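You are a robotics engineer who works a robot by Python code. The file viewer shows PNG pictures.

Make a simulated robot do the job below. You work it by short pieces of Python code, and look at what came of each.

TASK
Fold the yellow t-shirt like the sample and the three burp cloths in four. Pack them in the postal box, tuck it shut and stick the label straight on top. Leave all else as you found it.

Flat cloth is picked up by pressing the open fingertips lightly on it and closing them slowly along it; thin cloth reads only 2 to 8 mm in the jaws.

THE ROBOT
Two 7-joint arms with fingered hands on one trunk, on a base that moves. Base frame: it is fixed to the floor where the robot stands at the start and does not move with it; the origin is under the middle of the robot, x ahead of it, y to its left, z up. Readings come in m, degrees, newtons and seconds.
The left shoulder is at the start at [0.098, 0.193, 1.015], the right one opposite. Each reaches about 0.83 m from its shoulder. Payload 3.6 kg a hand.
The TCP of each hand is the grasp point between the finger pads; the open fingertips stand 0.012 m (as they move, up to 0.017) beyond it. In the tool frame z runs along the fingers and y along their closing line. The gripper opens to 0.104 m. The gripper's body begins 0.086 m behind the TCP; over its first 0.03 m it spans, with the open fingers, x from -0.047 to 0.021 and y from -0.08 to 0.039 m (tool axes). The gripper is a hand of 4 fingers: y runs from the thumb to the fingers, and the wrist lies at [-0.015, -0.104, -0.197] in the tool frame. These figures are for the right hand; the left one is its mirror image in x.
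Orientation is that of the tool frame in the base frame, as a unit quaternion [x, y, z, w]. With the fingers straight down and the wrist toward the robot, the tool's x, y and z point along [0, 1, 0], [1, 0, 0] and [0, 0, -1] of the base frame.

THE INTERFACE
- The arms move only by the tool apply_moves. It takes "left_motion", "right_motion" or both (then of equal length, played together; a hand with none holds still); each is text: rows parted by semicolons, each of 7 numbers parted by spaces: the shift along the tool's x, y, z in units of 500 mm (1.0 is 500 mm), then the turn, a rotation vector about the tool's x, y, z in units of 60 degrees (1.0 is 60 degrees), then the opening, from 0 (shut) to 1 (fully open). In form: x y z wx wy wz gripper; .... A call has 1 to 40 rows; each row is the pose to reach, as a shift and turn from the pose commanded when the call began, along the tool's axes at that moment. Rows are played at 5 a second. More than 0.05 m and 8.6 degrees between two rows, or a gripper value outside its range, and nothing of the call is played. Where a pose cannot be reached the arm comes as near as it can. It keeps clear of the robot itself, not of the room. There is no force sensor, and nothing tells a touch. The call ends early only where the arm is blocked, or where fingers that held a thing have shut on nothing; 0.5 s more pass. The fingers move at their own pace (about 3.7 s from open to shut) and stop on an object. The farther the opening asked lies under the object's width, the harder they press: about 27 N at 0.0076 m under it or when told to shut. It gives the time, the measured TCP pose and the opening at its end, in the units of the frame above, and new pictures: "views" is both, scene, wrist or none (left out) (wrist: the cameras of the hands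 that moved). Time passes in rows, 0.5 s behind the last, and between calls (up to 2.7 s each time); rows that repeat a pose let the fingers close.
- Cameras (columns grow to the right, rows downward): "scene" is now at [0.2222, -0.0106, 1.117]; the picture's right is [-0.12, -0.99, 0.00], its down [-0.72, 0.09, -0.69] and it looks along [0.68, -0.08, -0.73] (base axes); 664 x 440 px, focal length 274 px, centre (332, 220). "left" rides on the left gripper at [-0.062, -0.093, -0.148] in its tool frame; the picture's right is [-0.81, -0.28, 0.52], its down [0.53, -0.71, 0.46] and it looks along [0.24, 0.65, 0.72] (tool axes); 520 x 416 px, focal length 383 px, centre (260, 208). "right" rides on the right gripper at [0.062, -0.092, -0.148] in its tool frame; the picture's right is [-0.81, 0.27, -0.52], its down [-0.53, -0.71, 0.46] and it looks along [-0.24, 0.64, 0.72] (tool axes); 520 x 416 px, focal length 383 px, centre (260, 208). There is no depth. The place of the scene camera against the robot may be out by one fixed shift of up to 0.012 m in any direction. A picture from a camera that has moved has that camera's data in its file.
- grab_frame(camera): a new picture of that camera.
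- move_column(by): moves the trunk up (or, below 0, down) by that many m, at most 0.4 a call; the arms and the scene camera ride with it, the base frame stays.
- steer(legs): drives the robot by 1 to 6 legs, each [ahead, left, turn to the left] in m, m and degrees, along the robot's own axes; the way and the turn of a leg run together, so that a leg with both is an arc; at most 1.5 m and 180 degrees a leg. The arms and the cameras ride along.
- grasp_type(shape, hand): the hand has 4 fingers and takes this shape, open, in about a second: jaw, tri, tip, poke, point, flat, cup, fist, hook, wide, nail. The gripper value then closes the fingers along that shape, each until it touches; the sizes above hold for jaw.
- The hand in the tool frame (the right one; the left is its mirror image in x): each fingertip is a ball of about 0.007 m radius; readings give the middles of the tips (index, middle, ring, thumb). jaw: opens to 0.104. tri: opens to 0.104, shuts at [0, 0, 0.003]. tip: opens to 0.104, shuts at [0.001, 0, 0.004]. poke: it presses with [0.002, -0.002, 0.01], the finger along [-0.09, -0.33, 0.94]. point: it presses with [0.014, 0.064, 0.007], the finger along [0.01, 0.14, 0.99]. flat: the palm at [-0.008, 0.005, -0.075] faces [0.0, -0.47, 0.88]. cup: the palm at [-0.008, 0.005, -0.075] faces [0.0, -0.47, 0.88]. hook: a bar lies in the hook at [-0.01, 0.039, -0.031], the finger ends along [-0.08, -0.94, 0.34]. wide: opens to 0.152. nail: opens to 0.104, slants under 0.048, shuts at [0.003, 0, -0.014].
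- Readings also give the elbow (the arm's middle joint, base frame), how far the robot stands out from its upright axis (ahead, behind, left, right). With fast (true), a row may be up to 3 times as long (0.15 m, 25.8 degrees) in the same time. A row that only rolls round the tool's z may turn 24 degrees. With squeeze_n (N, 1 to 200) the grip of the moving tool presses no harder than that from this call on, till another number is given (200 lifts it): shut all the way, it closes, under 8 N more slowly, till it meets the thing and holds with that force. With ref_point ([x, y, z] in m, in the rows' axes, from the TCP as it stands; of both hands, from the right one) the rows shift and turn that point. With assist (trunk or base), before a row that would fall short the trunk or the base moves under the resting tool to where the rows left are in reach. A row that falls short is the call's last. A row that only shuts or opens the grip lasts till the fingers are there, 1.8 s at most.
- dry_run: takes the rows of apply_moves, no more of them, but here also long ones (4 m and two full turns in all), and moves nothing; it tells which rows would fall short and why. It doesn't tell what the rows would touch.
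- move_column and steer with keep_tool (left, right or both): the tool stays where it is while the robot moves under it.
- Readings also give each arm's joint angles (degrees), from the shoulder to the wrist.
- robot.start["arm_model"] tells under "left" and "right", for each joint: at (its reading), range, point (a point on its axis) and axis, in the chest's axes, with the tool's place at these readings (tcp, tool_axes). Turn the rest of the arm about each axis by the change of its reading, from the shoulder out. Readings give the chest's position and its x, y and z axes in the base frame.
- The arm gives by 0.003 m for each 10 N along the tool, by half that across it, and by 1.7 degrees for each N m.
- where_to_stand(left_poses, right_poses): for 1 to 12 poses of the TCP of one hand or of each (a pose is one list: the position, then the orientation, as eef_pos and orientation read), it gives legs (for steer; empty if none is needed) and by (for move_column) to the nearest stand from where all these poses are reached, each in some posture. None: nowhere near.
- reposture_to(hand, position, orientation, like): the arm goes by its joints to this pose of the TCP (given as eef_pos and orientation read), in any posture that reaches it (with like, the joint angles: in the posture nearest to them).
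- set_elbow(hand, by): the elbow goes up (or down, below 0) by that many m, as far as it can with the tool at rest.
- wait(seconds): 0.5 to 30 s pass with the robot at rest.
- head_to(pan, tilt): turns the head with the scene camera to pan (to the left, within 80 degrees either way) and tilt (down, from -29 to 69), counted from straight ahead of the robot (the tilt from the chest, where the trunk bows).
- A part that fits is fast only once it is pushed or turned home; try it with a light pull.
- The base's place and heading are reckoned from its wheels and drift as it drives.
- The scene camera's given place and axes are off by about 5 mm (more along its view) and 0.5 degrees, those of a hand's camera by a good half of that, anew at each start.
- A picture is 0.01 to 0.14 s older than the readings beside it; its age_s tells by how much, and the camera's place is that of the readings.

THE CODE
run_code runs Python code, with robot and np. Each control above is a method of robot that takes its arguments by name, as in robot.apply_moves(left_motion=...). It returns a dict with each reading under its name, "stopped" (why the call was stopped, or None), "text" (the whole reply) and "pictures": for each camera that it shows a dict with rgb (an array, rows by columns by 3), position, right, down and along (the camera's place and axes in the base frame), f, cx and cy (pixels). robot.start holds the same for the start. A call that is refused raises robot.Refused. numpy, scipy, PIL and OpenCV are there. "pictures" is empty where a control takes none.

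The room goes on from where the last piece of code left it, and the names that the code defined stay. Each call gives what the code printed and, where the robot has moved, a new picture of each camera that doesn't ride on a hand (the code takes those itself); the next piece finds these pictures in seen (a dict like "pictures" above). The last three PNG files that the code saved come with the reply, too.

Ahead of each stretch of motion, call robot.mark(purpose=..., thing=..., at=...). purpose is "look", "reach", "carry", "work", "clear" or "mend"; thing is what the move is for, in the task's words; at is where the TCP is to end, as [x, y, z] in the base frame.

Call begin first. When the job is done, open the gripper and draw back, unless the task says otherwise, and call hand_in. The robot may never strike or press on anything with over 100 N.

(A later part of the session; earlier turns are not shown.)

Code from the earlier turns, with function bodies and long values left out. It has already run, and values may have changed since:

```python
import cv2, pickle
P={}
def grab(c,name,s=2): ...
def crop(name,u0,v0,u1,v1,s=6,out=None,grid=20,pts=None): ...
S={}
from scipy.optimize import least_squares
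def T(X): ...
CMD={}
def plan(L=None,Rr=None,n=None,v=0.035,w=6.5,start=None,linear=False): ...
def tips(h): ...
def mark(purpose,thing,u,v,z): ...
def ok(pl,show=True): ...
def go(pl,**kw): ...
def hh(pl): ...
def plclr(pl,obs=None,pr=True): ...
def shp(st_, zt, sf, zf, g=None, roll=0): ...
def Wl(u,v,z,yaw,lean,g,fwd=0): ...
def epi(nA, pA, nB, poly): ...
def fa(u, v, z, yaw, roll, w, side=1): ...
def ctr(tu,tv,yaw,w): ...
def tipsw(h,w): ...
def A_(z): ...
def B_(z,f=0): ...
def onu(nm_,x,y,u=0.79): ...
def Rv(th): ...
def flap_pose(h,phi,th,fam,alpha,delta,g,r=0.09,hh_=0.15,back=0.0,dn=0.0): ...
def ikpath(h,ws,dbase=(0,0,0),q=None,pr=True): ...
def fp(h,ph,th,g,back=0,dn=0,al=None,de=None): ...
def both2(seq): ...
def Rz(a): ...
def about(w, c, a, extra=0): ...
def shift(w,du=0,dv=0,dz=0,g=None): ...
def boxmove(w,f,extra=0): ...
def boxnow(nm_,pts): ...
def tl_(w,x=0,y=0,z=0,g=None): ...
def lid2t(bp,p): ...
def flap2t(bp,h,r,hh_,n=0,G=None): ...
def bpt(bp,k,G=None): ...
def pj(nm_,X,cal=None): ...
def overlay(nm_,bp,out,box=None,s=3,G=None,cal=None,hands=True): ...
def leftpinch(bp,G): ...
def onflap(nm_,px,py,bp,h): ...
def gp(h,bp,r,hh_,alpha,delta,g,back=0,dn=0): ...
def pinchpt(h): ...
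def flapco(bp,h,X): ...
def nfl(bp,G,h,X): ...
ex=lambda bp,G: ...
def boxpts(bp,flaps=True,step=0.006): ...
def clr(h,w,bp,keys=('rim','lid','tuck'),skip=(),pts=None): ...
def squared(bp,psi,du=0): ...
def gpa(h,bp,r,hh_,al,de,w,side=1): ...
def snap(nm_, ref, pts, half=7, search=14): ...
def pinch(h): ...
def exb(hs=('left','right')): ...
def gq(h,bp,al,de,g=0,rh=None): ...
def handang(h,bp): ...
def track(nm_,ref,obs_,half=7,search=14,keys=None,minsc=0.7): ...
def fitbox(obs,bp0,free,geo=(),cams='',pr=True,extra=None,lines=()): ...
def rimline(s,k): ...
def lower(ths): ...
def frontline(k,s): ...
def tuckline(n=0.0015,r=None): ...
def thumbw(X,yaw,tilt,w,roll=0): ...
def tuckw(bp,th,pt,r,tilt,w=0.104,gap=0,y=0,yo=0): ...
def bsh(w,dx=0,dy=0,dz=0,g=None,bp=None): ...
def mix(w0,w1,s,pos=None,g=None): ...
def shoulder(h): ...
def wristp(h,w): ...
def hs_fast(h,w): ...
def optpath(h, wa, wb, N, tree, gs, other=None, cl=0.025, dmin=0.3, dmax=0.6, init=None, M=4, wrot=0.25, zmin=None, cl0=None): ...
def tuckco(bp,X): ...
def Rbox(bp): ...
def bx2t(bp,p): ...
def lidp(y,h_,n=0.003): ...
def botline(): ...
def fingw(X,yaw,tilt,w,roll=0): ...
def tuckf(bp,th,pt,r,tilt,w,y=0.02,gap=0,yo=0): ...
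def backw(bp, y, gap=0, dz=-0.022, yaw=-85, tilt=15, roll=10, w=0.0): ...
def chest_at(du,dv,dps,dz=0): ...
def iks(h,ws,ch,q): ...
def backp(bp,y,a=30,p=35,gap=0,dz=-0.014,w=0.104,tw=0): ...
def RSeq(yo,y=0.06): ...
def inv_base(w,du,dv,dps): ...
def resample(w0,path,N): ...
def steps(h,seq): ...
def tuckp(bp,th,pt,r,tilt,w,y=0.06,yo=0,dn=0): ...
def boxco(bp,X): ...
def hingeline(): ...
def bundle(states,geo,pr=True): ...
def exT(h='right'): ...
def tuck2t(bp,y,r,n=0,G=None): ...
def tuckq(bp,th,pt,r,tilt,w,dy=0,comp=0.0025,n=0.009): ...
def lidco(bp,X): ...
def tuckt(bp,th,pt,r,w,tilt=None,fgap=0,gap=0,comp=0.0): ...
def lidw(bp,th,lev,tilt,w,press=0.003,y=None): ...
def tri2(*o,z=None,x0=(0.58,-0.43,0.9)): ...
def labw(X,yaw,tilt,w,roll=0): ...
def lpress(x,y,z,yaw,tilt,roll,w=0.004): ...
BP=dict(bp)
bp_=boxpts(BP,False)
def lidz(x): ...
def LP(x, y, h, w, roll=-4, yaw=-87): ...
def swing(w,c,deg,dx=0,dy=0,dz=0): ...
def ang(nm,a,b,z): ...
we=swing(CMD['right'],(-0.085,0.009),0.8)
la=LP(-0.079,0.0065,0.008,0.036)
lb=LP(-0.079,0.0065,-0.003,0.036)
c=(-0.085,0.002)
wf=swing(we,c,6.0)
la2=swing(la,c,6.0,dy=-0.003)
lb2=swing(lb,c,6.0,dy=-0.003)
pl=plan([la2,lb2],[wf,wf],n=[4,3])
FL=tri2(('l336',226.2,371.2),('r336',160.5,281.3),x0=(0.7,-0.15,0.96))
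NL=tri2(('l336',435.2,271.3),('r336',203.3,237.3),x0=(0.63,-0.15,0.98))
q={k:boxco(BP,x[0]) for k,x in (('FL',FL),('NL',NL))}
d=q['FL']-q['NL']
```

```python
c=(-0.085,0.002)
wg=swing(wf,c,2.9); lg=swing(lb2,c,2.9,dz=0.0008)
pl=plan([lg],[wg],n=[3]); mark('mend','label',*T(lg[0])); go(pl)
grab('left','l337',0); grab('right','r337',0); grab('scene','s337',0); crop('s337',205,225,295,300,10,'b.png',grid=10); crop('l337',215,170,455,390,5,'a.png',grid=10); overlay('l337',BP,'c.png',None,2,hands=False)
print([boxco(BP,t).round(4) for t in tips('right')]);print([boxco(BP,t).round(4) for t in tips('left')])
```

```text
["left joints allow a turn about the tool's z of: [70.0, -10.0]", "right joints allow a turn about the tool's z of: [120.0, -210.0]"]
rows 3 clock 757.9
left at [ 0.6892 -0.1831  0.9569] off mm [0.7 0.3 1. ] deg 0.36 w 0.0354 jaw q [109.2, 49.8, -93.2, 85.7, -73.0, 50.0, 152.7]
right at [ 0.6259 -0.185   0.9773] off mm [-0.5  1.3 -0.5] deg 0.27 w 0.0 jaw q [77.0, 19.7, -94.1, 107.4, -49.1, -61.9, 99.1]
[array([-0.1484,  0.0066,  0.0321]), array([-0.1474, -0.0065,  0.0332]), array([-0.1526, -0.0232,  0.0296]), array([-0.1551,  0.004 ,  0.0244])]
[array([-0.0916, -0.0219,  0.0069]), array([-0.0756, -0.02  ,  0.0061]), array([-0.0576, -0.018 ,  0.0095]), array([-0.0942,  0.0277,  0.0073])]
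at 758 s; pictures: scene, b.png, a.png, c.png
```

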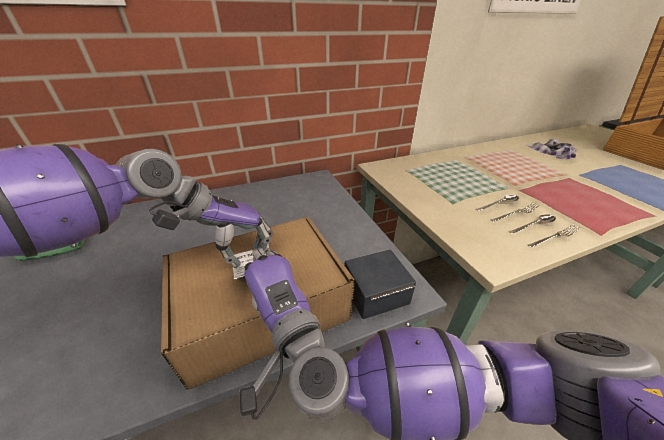

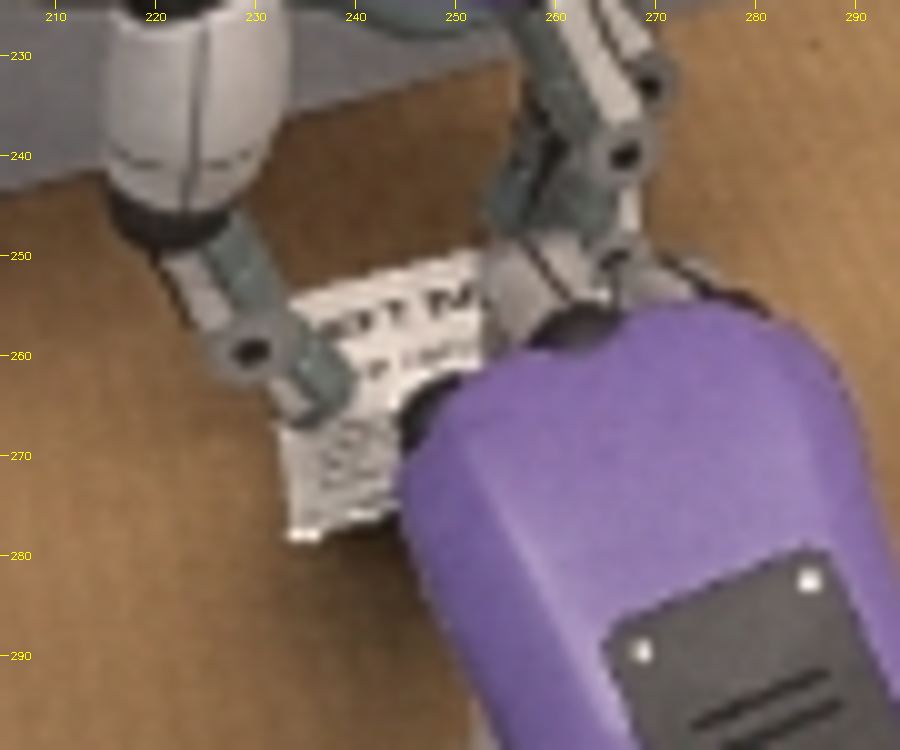

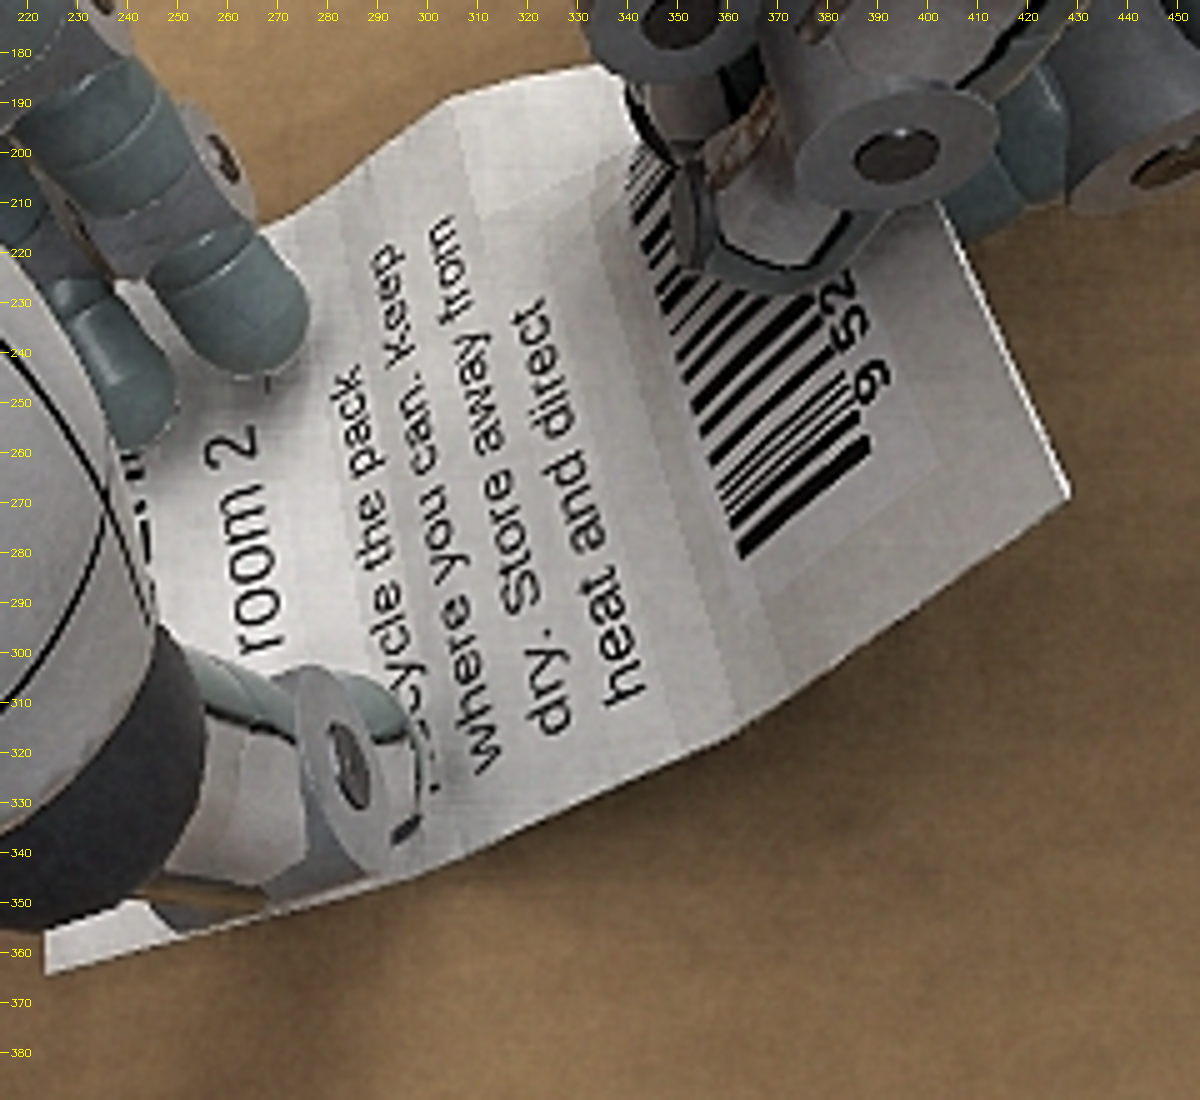

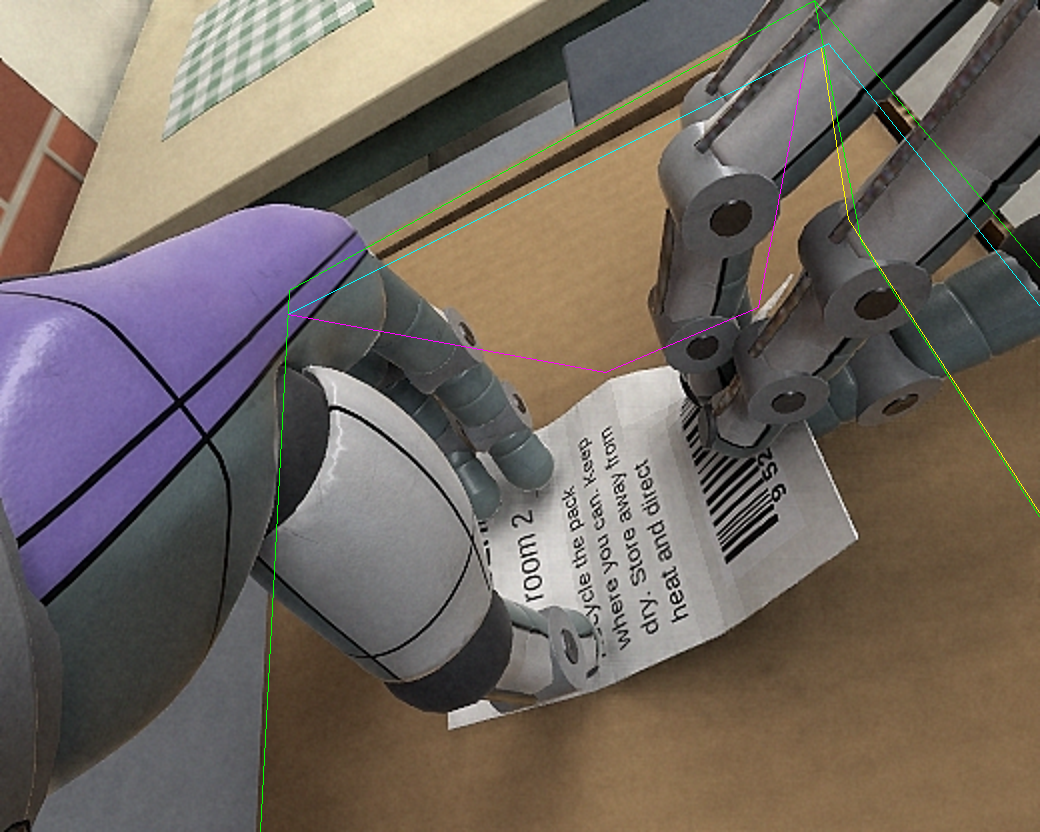

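```python
def flow(a,b,box):
    A=cv2.cvtColor(P[a]['rgb'],cv2.COLOR_RGB2GRAY).astype(np.float32); Bm=cv2.cvtColor(P[b]['rgb'],cv2.COLOR_RGB2GRAY).astype(np.float32)
    x0,y0,x1,y1=box; t=A[y0:y1,x0:x1]; W=np.array([[1,0,x0],[0,1,y0]],np.float32)
    cc,W=cv2.findTransformECC(t,Bm,W,cv2.MOTION_TRANSLATION,(3,200,1e-6),None,1); return np.round([W[0,2]-x0,W[1,2]-y0],2)
for a,b in(('s330','s333'),('s333','s334'),('s334','s335'),('s335','s336'),('s336','s337')):
    print(a,b,[flow(a,b,bx).tolist() for bx in[(152,246,176,268),(152,340,176,364),(296,210,320,232),(335,270,358,292),(176,376,196,396),(370,240,420,300)]])
FL=tri2(('l337',223.2,364.3),z=0.947,x0=(0.7,-0.15,0.96)); print(boxco(BP,FL[0]))
print(ang('l337',(223.2,364.3),(270,352.3),0.001),ang('l337',(223.2,364.3),(296,345),0.001),sep='\n')
print(ang('s337',(233.3,254),(251.7,249.3),0.002))
crop('l337',100,150,160,416,3,'a.png',grid=20); crop('l337',180,20,380,140,5,'b.png',grid=20)
```

```text
s330 s333 [[-0.12999999523162842, 1.2699999809265137], [-0.07999999821186066, 0.05999999865889549], [-0.07999999821186066, 0.10000000149011612], [-0.15000000596046448, -0.03999999910593033], [0.019999999552965164, 0.07000000029802322], [-0.07999999821186066, 0.009999999776482582]]
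s333 s334 [[-0.11999999731779099, -0.10000000149011612], [-0.07999999821186066, -0.10999999940395355], [0.07999999821186066, 0.3199999928474426], [-0.17000000178813934, -0.029999999329447746], [-0.15000000596046448, -0.019999999552965164], [-0.1899999976158142, -0.05000000074505806]]
s334 s335 [[-0.10999999940395355, -0.10000000149011612], [-0.18000000715255737, -0.029999999329447746], [-0.029999999329447746, -0.07000000029802322], [-0.09000000357627869, -0.05000000074505806], [-0.12999999523162842, -0.10999999940395355], [0.23999999463558197, 0.07999999821186066]]
s335 s336 [[0.029999999329447746, 0.44999998807907104], [0.05999999865889549, -0.10000000149011612], [-0.03999999910593033, 0.14000000059604645], [-0.23000000417232513, -0.05999999865889549], [-0.019999999552965164, -0.019999999552965164], [-0.27000001072883606, -0.09000000357627869]]
s336 s337 [[1.3700000047683716, 0.019999999552965164], [2.8299999237060547, -0.3100000023841858], [0.8199999928474426, -0.3400000035762787], [1.4700000286102295, -0.9300000071525574], [2.359999895095825, -0.25], [0.17000000178813934, 0.05000000074505806]]
[-0.058   0.0325  0.001 ]
(array([-0.058 ,  0.0325,  0.001 ]), array([-0.0834,  0.0338,  0.001 ]), np.float64(-2.97))
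(array([-0.058 ,  0.0325,  0.001 ]), array([-0.0966,  0.0342,  0.001 ]), np.float64(-2.53))
(array([-0.0558,  0.0272,  0.002 ]), array([-0.0573, -0.0099,  0.002 ]), np.float64(-2.2))
at 758 s; pictures: a.png, b.png
```

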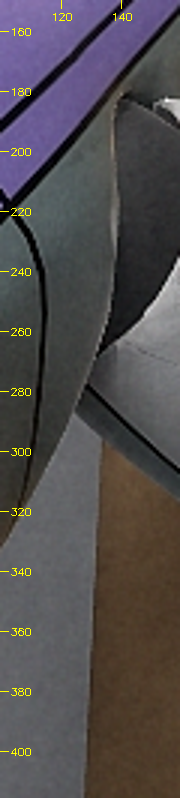

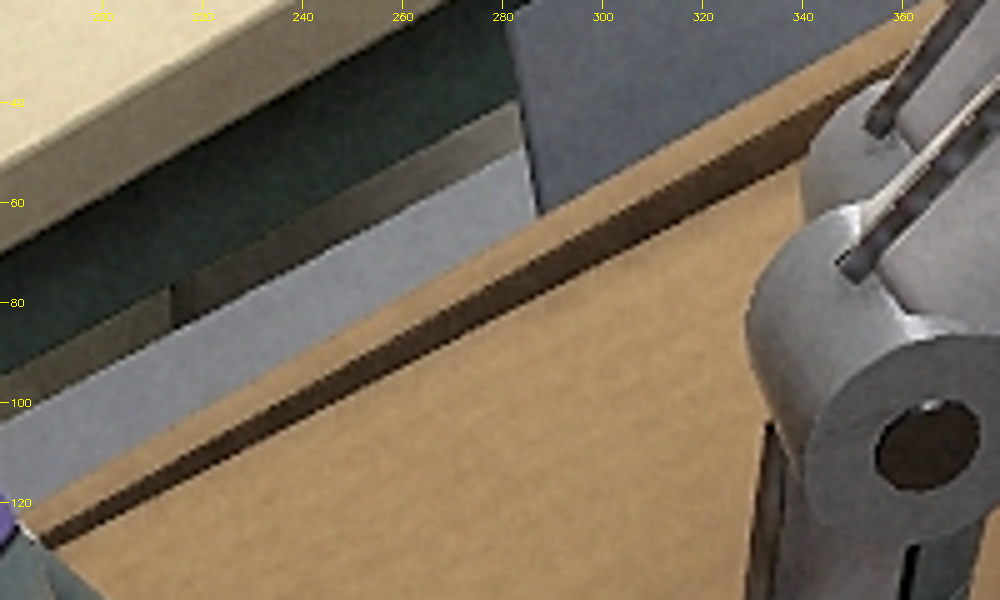

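```python
from scipy.ndimage import map_coordinates, gaussian_filter
def edge(nm,a,b,z,n=25,r=3.0,ch=None,zf=None):
    im=P[nm]['rgb'].astype(float); a=np.array(a,float); b=np.array(b,float); d=(b-a)/np.linalg.norm(b-a); nr=np.array([-d[1],d[0]]); out=[]
    s=np.linspace(-r,r,int(r*8)+1)
    for t in np.linspace(0,1,n):
        c=a+(b-a)*t; prof=np.zeros((len(s),3))
        for k in(-1,0,1):
            pts=c+k*d+s[:,None]*nr
            prof+=np.stack([map_coordinates(im[...,j],[pts[:,1],pts[:,0]],order=1) for j in range(3)],-1)
        g=np.linalg.norm(np.gradient(gaussian_filter(prof,(2,0)),axis=0),axis=1); w=np.clip(g-0.6*g.max(),0,None); out.append(c+nr*(w@s)/w.sum())
    out=np.array(out); X=[]
    for p in out:
        zz=z
        for it in range(3 if zf else 1):
            s_=least_squares(lambda Y: pj(nm,[Y[0],Y[1],zz])-p,[0.7,-0.18],x_scale=0.01); Y=np.r_[s_.x,zz]
            if zf: zz=0.946+zf(boxco(BP,Y)[0])
        X.append(Y)
    X=np.array(X); m=X.mean(0); u,sv,vt=np.linalg.svd(X[:,:2]-m[:2]); t=np.degrees(np.arctan2(vt[0,1],vt[0,0]))
    return round((t+45)%90-45,2),boxco(BP,m).round(4),round(float(np.ptp((X[:,:2]-m[:2])@vt[0])),3),round(float(np.std((X[:,:2]-m[:2])@vt[1]))*1000,2)
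print('rim right',edge('l337',(195,118.5),(355,24.5),0.946))
print('hinge',edge('l337',(132.5,302),(127.5,412),0.949))
print('label left',edge('l337',(226,363.5),(248,357.5),0.947,zf=lambda x:lidz(x)+0.0005), edge('l337',(226,363.5),(290,346.5),0.947,r=1.5,zf=lambda x:lidz(x)+0.0005))
print('s hinge',edge('s337',(170,251.5),(208,242.3),0.949),edge('s337',(275,226),(302,219.5),0.949))
print('s label far',edge('s337',(234.5,253.7),(250.5,249.6),0.9475,r=2))
print('s front',edge('s337',(190,386.5),(238,367),0.825,r=2.5))
```

```text
rim right (np.float64(4.21), array([-0.1218, -0.164 ,  0.    ]), 0.137, 0.38)
hinge (np.float64(3.62), array([-0.0007,  0.0128,  0.003 ]), 0.06, 0.11)
label left (np.float64(1.27), array([-0.0659,  0.033 ,  0.0013]), 0.012, 0.03) (np.float64(0.75), array([-0.0769,  0.0334,  0.0009]), 0.034, 0.11)
s hinge (np.float64(3.48), array([0.0007, 0.1079, 0.003 ]), 0.073, 0.21) (np.float64(3.17), array([ 0.0026, -0.1086,  0.003 ]), 0.066, 0.27)
s label far (np.float64(0.83), array([-0.0566,  0.0088,  0.0015]), 0.032, 0.14)
s front (np.float64(3.72), array([-0.2225,  0.1097, -0.121 ]), 0.08, 0.65)
at 758 s; pictures: none, as the robot has not moved
```

```python
BP0=dict(BP)
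BP.update(psi=3.55); d=Rz(3).apply([0.0005,-0.0022,0]); BP['u']+=d[0]; BP['v']+=d[1]
overlay('s337',BP,'b.png',(140,200,370,400),4); bp_=boxpts(BP,False)
r0=CMD['right']; th=T(r0[0]+r0[1].apply([0,-0.008,0.003])); print(boxco(BP,th))
yaw0=5.5-7.3+0.8+6+2.9
def tw(dx,dy,dz,w,yaw=yaw0,tilt=60): return thumbw(th+Rz(BP['psi']).apply([dx,dy,dz]),yaw,tilt,w)
print(np.degrees((tw(0,0,0,0)[1]*r0[1].inv()).magnitude()))
W=[tw(0,0,0,0.016),tw(-0.035,0,0.002,0.03),tw(-0.115,-0.02,0.02,0.075,yaw0-3,60)]
pl=plan(None,W,n=[3,3,7]); print(ok(pl),hh(pl).round(3))
for w in pl['right']: print(clr('right',w,BP,('rim','lid'),pts=bp_))
ikpath('right',pl['right'][2::2])
```

```text
[-0.1543  0.0066  0.0233]
2.1630110350673232e-14
True [0.04  0.039 0.038 0.041 0.05  0.06  0.067 0.07  0.074 0.079 0.086 0.092
 0.097]
{'rim': (0.01, 36), 'lid': (0.014, 34)}
{'rim': (0.011, 36), 'lid': (0.014, 34)}
{'rim': (0.012, 36), 'lid': (0.014, 34)}
{'rim': (0.012, 35), 'lid': (0.015, 34)}
{'rim': (0.01, 34), 'lid': (0.016, 34)}
{'rim': (0.01, 34), 'lid': (0.02, 34)}
{'rim': (0.015, 32), 'lid': (0.023, 32)}
{'rim': (0.019, 31), 'lid': (0.027, 31)}
{'rim': (0.023, 30), 'lid': (0.031, 30)}
{'rim': (0.028, 30), 'lid': (0.037, 30)}
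{'rim': (0.036, 30), 'lid': (0.046, 30)}
{'rim': (0.045, 30), 'lid': (0.055, 30)}
{'rim': (0.056, 30), 'lid': (0.066, 30)}
[[ 78  20 -94 108 -48 -61  98   0]
 [ 77  21 -94 112 -48 -64  97   0]
 [ 76  23 -95 117 -48 -67  94   0]
 [ 76  25 -95 122 -48 -70  91   0]
 [ 75  27 -95 128 -48 -73  89   0]
 [ 75  30 -95 133 -47 -76  86   0]]
at 758 s; pictures: scene, b.png
```

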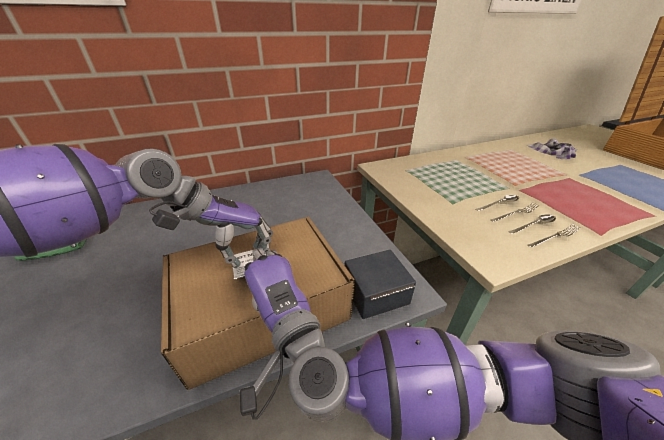

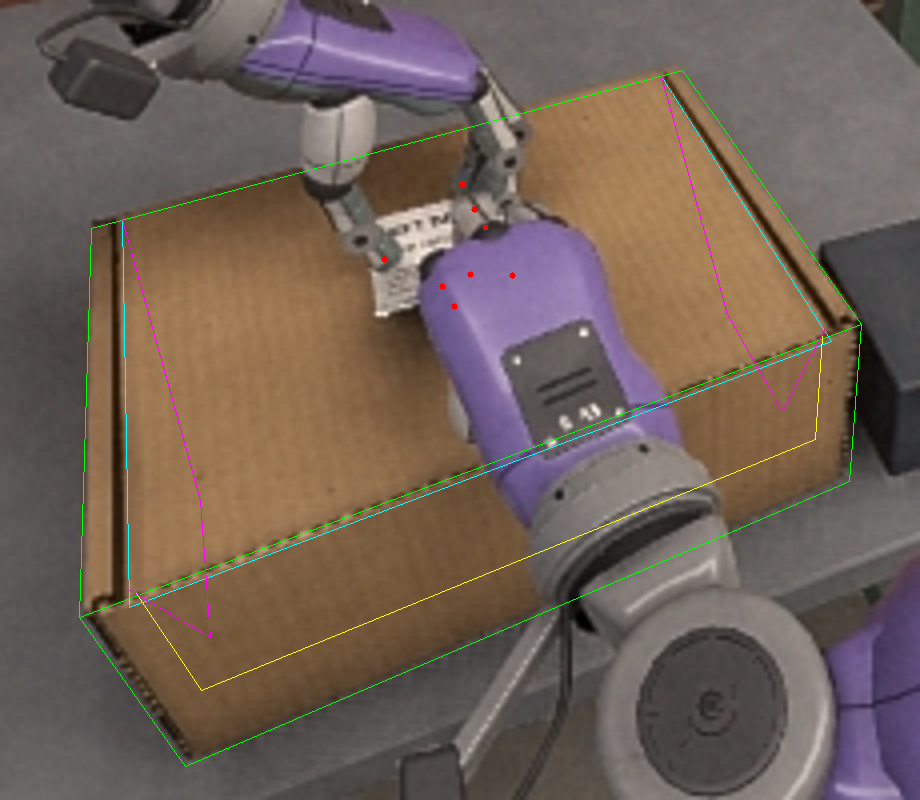

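```python
pl=plan(None,W[:2],n=[4,4]); mark('clear','label',*T(W[1][0])); go(pl)
grab('left','l338',2); grab('right','r338',2); grab('scene','s338',0); crop('s338',195,215,305,315,9,'b.png',grid=10)
print([boxco(BP,t).round(4) for t in tips('right')]);print([boxco(BP,t).round(4) for t in tips('left')])
```

```text
["right joints allow a turn about the tool's z of: [120.0, -160.0]"]
rows 8 clock 760.4
left at [ 0.6884 -0.1835  0.9568] off mm [-0.2 -0.1  0.9] deg 0.35 w 0.0352 jaw q [109.2, 50.0, -93.2, 86.0, -73.1, 49.9, 152.9]
right at [ 0.5987 -0.1868  0.9916] off mm [-0.4  0.6 -1. ] deg 0.31 w 0.0358 jaw q [76.8, 22.3, -94.8, 114.8, -48.2, -65.5, 95.4]
[array([-0.1674,  0.0155,  0.0633]), array([-0.1645, -0.002 ,  0.0632]), array([-0.1672, -0.0184,  0.0652]), array([-0.1927,  0.0068,  0.0206])]
[array([-0.0932, -0.0191,  0.0068]), array([-0.0766, -0.0165,  0.0078]), array([-0.0592, -0.0155,  0.0094]), array([-0.0939,  0.0318,  0.0071])]
at 760 s; pictures: scene, l338.png, r338.png, b.png
```

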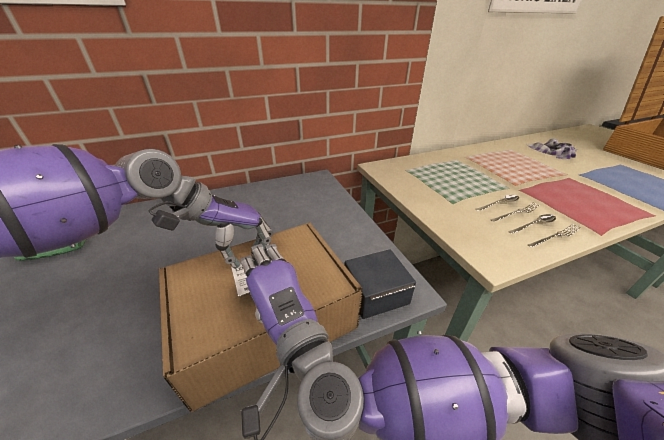

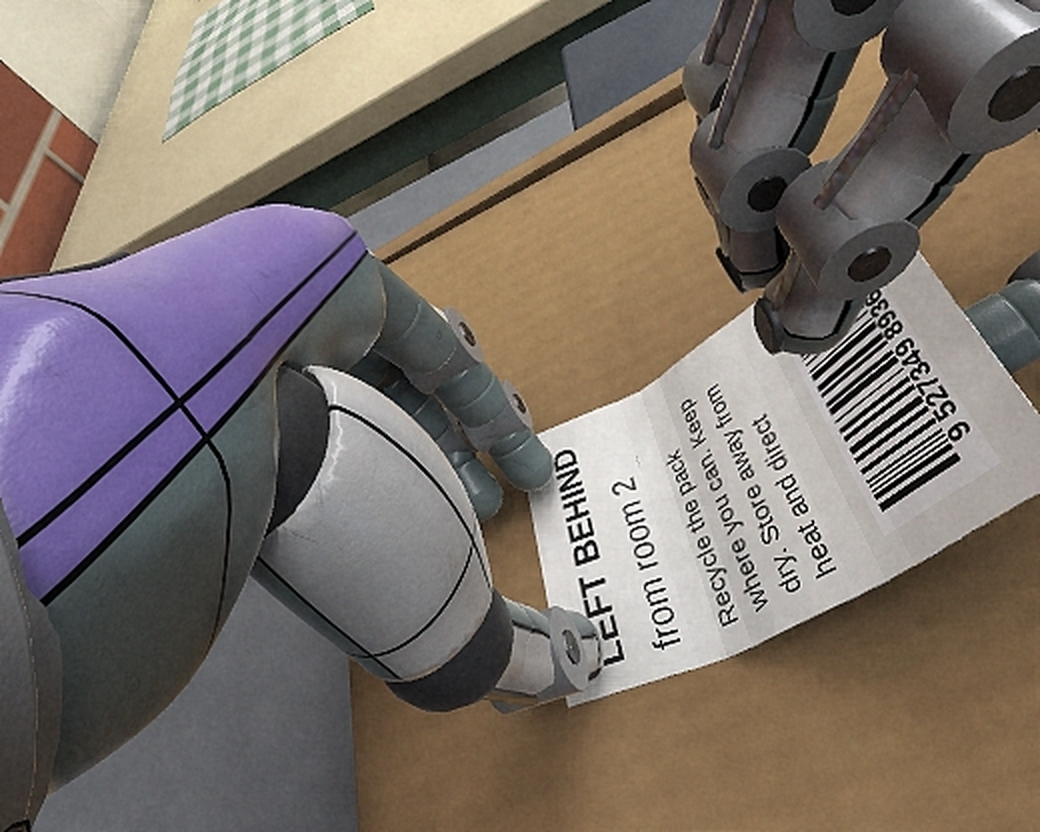

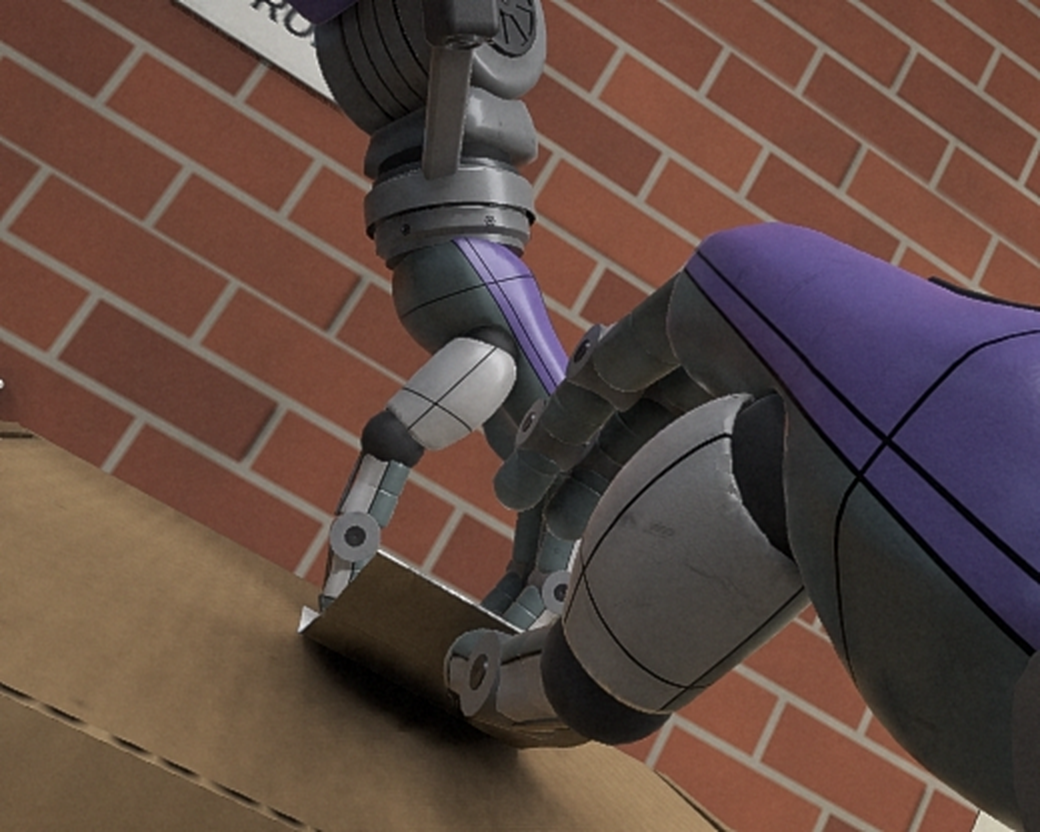

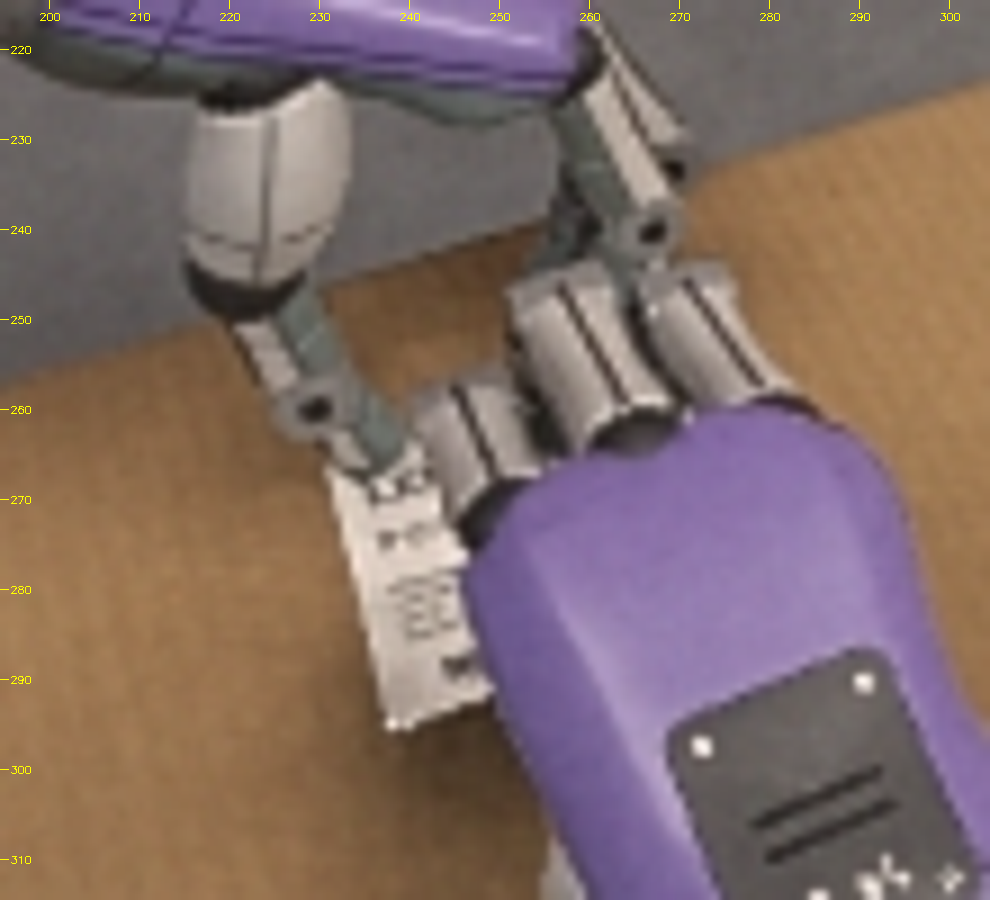

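```python
crop('s338',140,210,430,430,4,'a.png',grid=20); crop('r338',140,250,330,400,6,'b.png',grid=10); crop('l338',250,110,520,370,4,'c.png',grid=20)
```

```text
at 760 s; pictures: a.png, b.png, c.png
```

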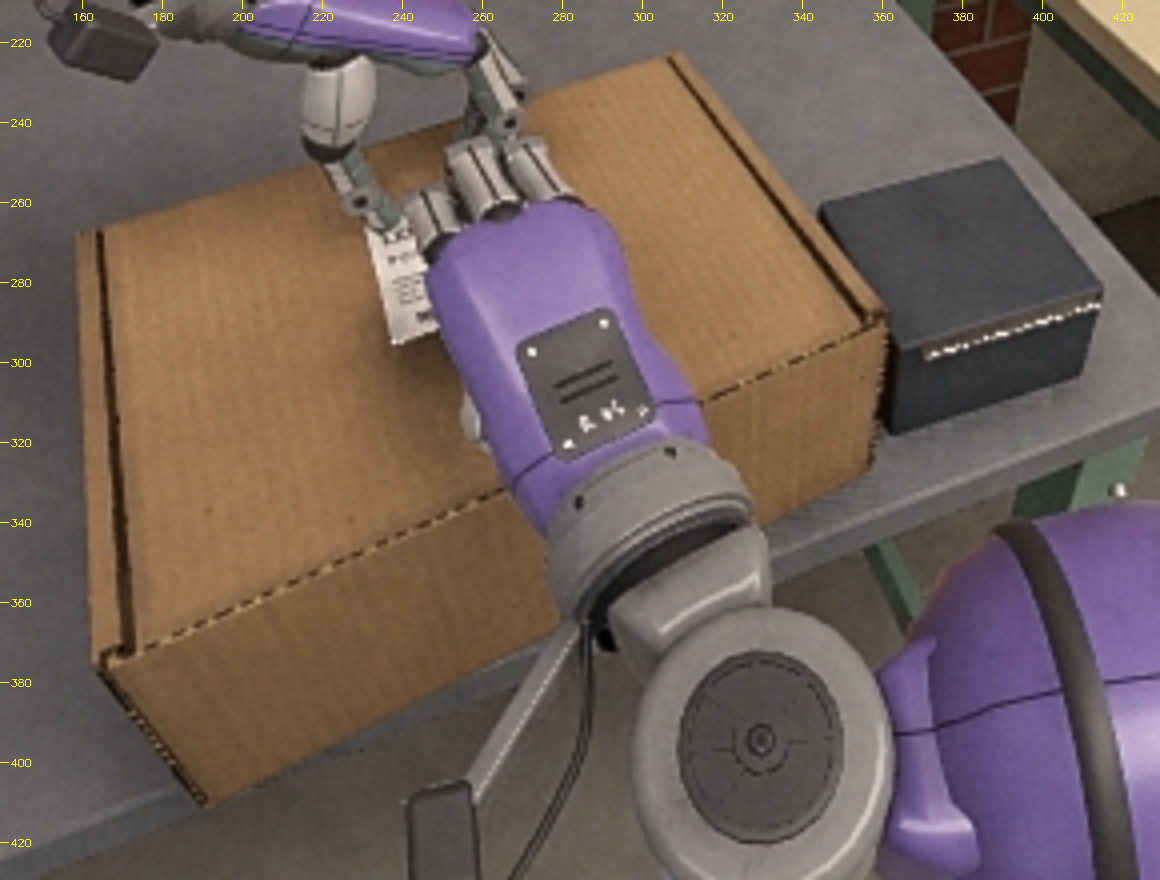

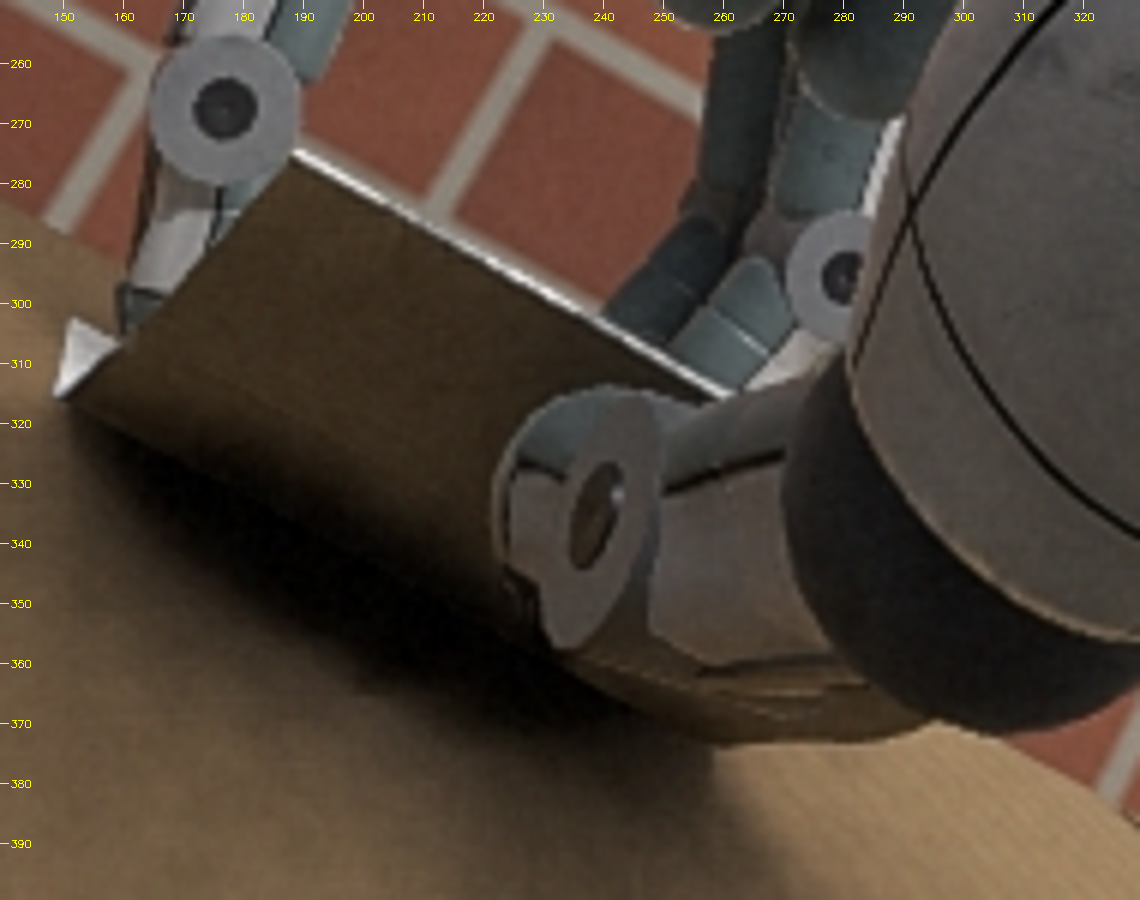

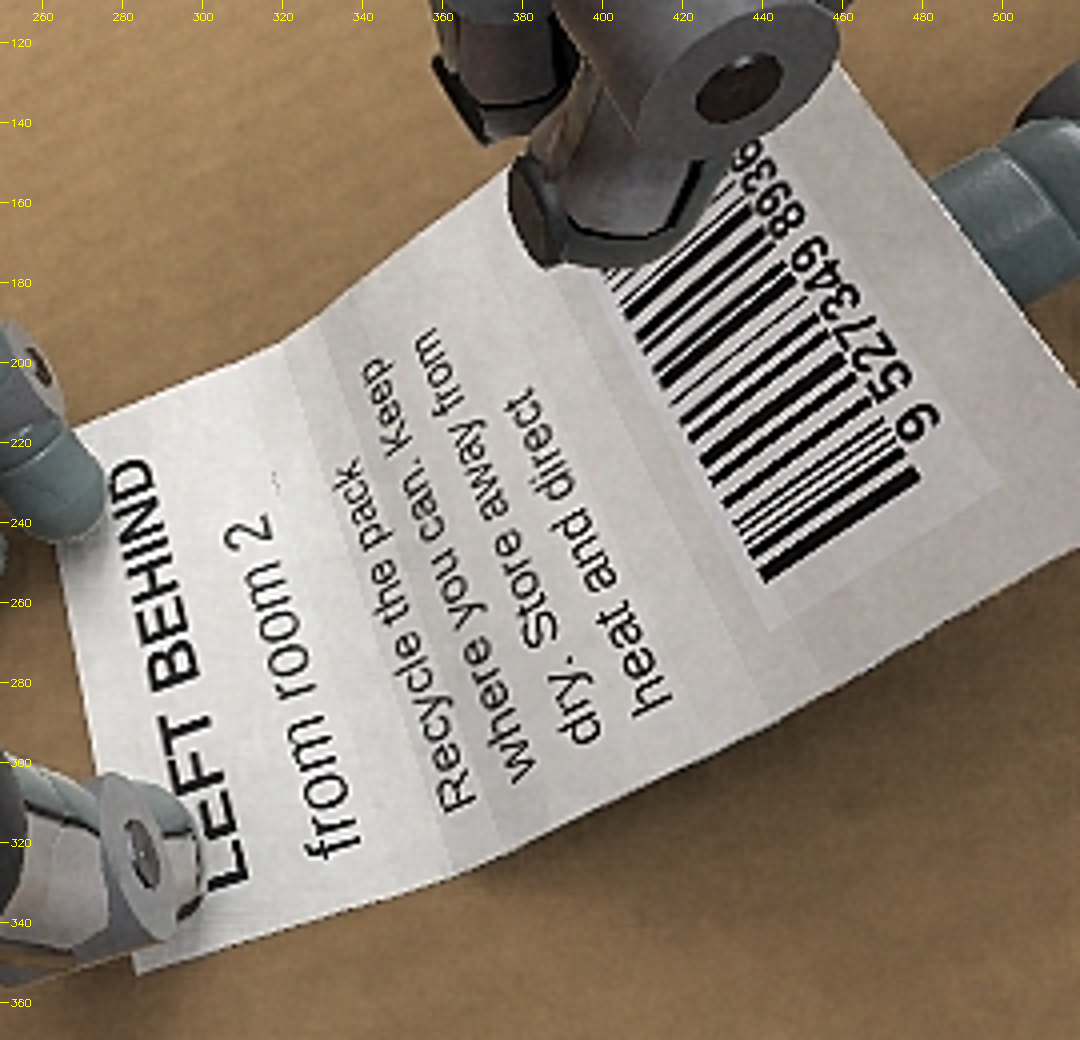

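```python
BP1=dict(BP)
obs=[('s338','FL',162.5,375),('s338','FbL',191.2,411.2),('s338','FR',361,287.7),('s338','FbR',357.5,327),('s338','BL',158.7,268.5),('s338','BR',310.5,223.2)]
bp,_,_=fitbox(obs,BP,['u','v','psi']); BP.update(bp); bp_=boxpts(BP,False)
print('rim right',edge('l338',(196,119),(338,38),0.946))
print('hinge',edge('l338',(175.5,335),(178.5,412),0.949))
print('s hinge',edge('s338',(168,265),(208,253.5),0.949),edge('s338',(275,232),(302,224.5),0.949))
zf=lambda x:lidz(x)+0.0005
print('label left',edge('l338',(288,351.3),(352,331),0.947,zf=zf)); print('label far',edge('l338',(264,250),(272.3,297),0.947,zf=zf)); print('label right',edge('l338',(274,213.5),(312,197.5),0.947,zf=zf))
FL=tri2(('l338',283,352.7),z=0.9475,x0=(0.7,-0.15,0.96)); print(boxco(BP,FL[0]))
print([boxco(BP,t).round(4) for t in tips('right')]);print([boxco(BP,t).round(4) for t in tips('left')])
g=robot.grab_frame(camera='scene'); print([k for k in g.keys()]); print(g['text'][:1500])
# table's front edge
print([tri2(('s338',*p),z=0.823,x0=(0.5,-0.15,0.82))[0] for p in[(150,417.5),(350,337),(425,312.5)]], bpt(BP,'FbL').round(3),bpt(BP,'FbR').round(3), BP0)
overlay('l338',BP,'a.png',None,2,hands=False)
```

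```text
{'u': 0.7516, 'v': -0.1794, 'psi': 6.2749, 'th': 91.929, 'pl': 89.9557, 'pr': 89.7413, 'pt': 90.0}
[('s338', 'FL', [-0.2, 0.3]), ('s338', 'FbL', [-1.4, -0.2]), ('s338', 'FR', [1.2, -0.6]), ('s338', 'FbR', [0.7, -0.6]), ('s338', 'BL', [-0.1, 0.3]), ('s338', 'BR', [0.3, -1.1])]
rim right (np.float64(6.06), array([-0.098 , -0.1601,  0.    ]), 0.122, 0.13)
hinge (np.float64(6.33), array([-0.004 ,  0.0266,  0.003 ]), 0.038, 0.1)
s hinge (np.float64(6.61), array([-0.0034,  0.1079,  0.003 ]), 0.073, 0.47) (np.float64(6.13), array([-0.003 , -0.1048,  0.003 ]), 0.065, 0.34)
label left (np.float64(3.25), array([-0.0797,  0.0371,  0.0008]), 0.03, 0.05)
label far (np.float64(3.02), array([-0.064 , -0.005 ,  0.0013]), 0.028, 0.05)
label right (np.float64(2.9), array([-0.0875, -0.0381,  0.0006]), 0.023, 0.07)
[-0.0618  0.0359  0.0015]
[array([-0.1393,  0.0163,  0.0633]), array([-0.1372, -0.0014,  0.0632]), array([-0.1407, -0.0177,  0.0652]), array([-0.165 ,  0.0088,  0.0206])]
[array([-0.0668, -0.0219,  0.0068]), array([-0.0501, -0.02  ,  0.0078]), array([-0.0326, -0.0199,  0.0094]), array([-0.0651,  0.029 ,  0.0071])]
['stopped', 'text', 'taken', 'pictures']
taken
[array([0.5264, 0.0156, 0.823 ]), array([ 0.5328, -0.3388,  0.823 ]), array([ 0.5241, -0.5142,  0.823 ])] [ 0.512 -0.043  0.823] [ 0.548 -0.364  0.823] {'u': np.float64(0.778774566102963), 'v': np.float64(-0.18141083918931047), 'psi': np.float64(2.9738912453886055), 'th': np.float64(91.92897324916952), 'pl': np.float64(89.95574044208303), 'pr': np.float64(89.74129502086043), 'pt': 90}
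at 760 s; pictures: a.png
```

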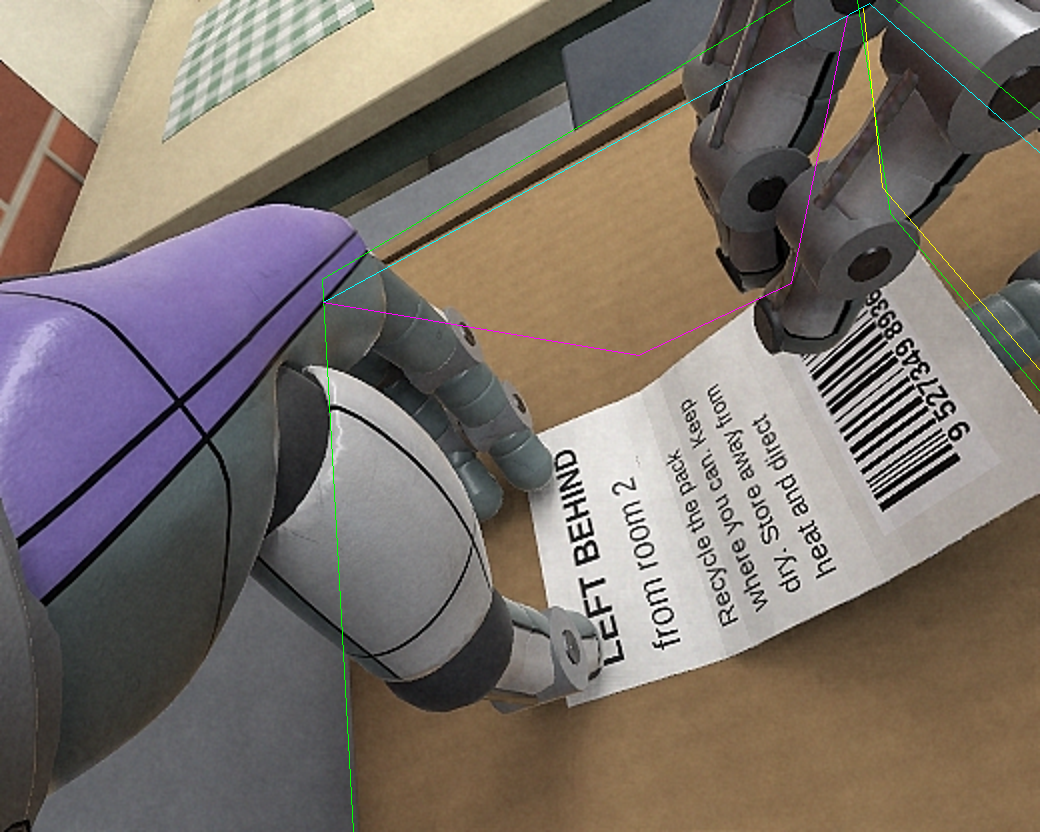

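```python
r0=CMD['right']; th=T(r0[0]+r0[1].apply([0,-0.015-0.008,0.003-0.0003])); print(boxco(BP,th))
def tw(dx,dy,dz,w,yaw=yaw0,tilt=60): return thumbw(th+Rz(BP['psi']).apply([dx,dy,dz]),yaw,tilt,w)
lu=LP(-0.060,0.0,0.005,0.036,yaw=-80); ld=LP(-0.070,0.0,0.002,0.036,yaw=-80); lp=LP(-0.070,0.0,-0.0065,0.036,yaw=-80)
for tl,w in((45,0.024),(40,0.024),(35,0.02),(30,0.02)):
    Wr=[tw(0.003,0,-0.001,0.03,tilt=55),tw(0.003,0,-0.002,w,tilt=(55+tl)/2),tw(0.002,0,-0.004,w,tilt=tl),tw(-0.024,0,-0.003,w+0.006,tilt=tl)]
    pl=plan([lu,ld,lp,lp],Wr,n=[2,2,3,6]); print(tl,hh(pl).round(3),min(clr('right',w_,BP,('rim','lid'),pts=bp_)['rim'] for w_ in pl['right']))
    ikpath('right',Wr[2:])
print([boxco(BP,t).round(4) for t in tipsw('left',lp)])
```

```text
[-0.1615  0.0084  0.0253]
45 [0.052 0.046 0.041 0.038 0.038 0.037 0.036 0.037 0.038 0.041 0.045 0.05
 0.055] (0.017, 34)
[[ 84  21 -93 118 -22 -68  85   0]
 [ 83  23 -94 123 -23 -71  85   0]]
40 [0.052 0.046 0.04  0.037 0.036 0.033 0.03  0.03  0.032 0.035 0.039 0.044
 0.05 ] (0.017, 35)
[[ 87  21 -92 118 -13 -69  83   0]
 [ 86  23 -93 123 -14 -72  82   0]]
35 [0.052 0.046 0.041 0.038 0.036 0.032 0.028 0.028 0.03  0.033 0.037 0.041
 0.047] (0.017, 35)
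[[ 89  20 -91 118  -5 -70  80   0]
 [ 88  22 -92 123  -6 -73  80   0]]
30 [0.052 0.046 0.04  0.037 0.032 0.027 0.023 0.023 0.025 0.027 0.031 0.036
 0.041] (0.017, 35)
[[ 91  19 -90 117   3 -70  78   0]
 [ 91  21 -90 122   2 -74  78   0]]
[array([-0.0869, -0.026 ,  0.0027]), array([-0.07  , -0.025 ,  0.0011]), array([-0.0532, -0.0249,  0.004 ]), array([-0.0842,  0.0252,  0.0033])]
at 760 s; pictures: none, as the robot has not moved
```

```python
tl,w=35,0.024
Wr=[tw(0.002,0,-0.001,0.03,tilt=55),tw(0.001,0,-0.002,0.027,tilt=46),tw(-0.001,0,-0.004,w,tilt=tl),tw(-0.026,0,-0.004,w+0.006,tilt=tl)]
pl=plan([lu,ld,lp,lp],Wr,n=[2,2,3,6]); mark('mend','label',*T(Wr[-1][0])); go(pl)
grab('left','l339',2); grab('right','r339',2); grab('scene','s339',0); crop('s339',140,210,430,430,4,'a.png',grid=20)
print([boxco(BP,t).round(4) for t in tips('right')]);print([boxco(BP,t).round(4) for t in tips('left')])
```

```text
["left joints allow a turn about the tool's z of: [90.0, -10.0]", "right joints allow a turn about the tool's z of: [90.0, -220.0]"]
rows 13 clock 763.6
left at [ 0.6704 -0.1902  0.9561] off mm [ 0.5 -1.1  4.2] deg 0.64 w 0.0345 jaw q [108.9, 50.5, -93.5, 89.8, -74.4, 48.8, 154.4]
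right at [ 0.5805 -0.1882  0.9822] off mm [-0.9  1.  -0.5] deg 0.25 w 0.0312 jaw q [86.7, 21.6, -90.6, 122.9, -6.9, -73.2, 79.1]
[array([-0.1515,  0.0167,  0.045 ]), array([-0.1494, -0.0006,  0.0457]), array([-0.1512, -0.0163,  0.0482]), array([-0.1882,  0.009 ,  0.02  ])]
[array([-0.0862, -0.0265,  0.0063]), array([-0.0689, -0.0247,  0.0063]), array([-0.052 , -0.0256,  0.009 ]), array([-0.0829,  0.0243,  0.0062])]
at 764 s; pictures: scene, l339.png, r339.png, a.png
```

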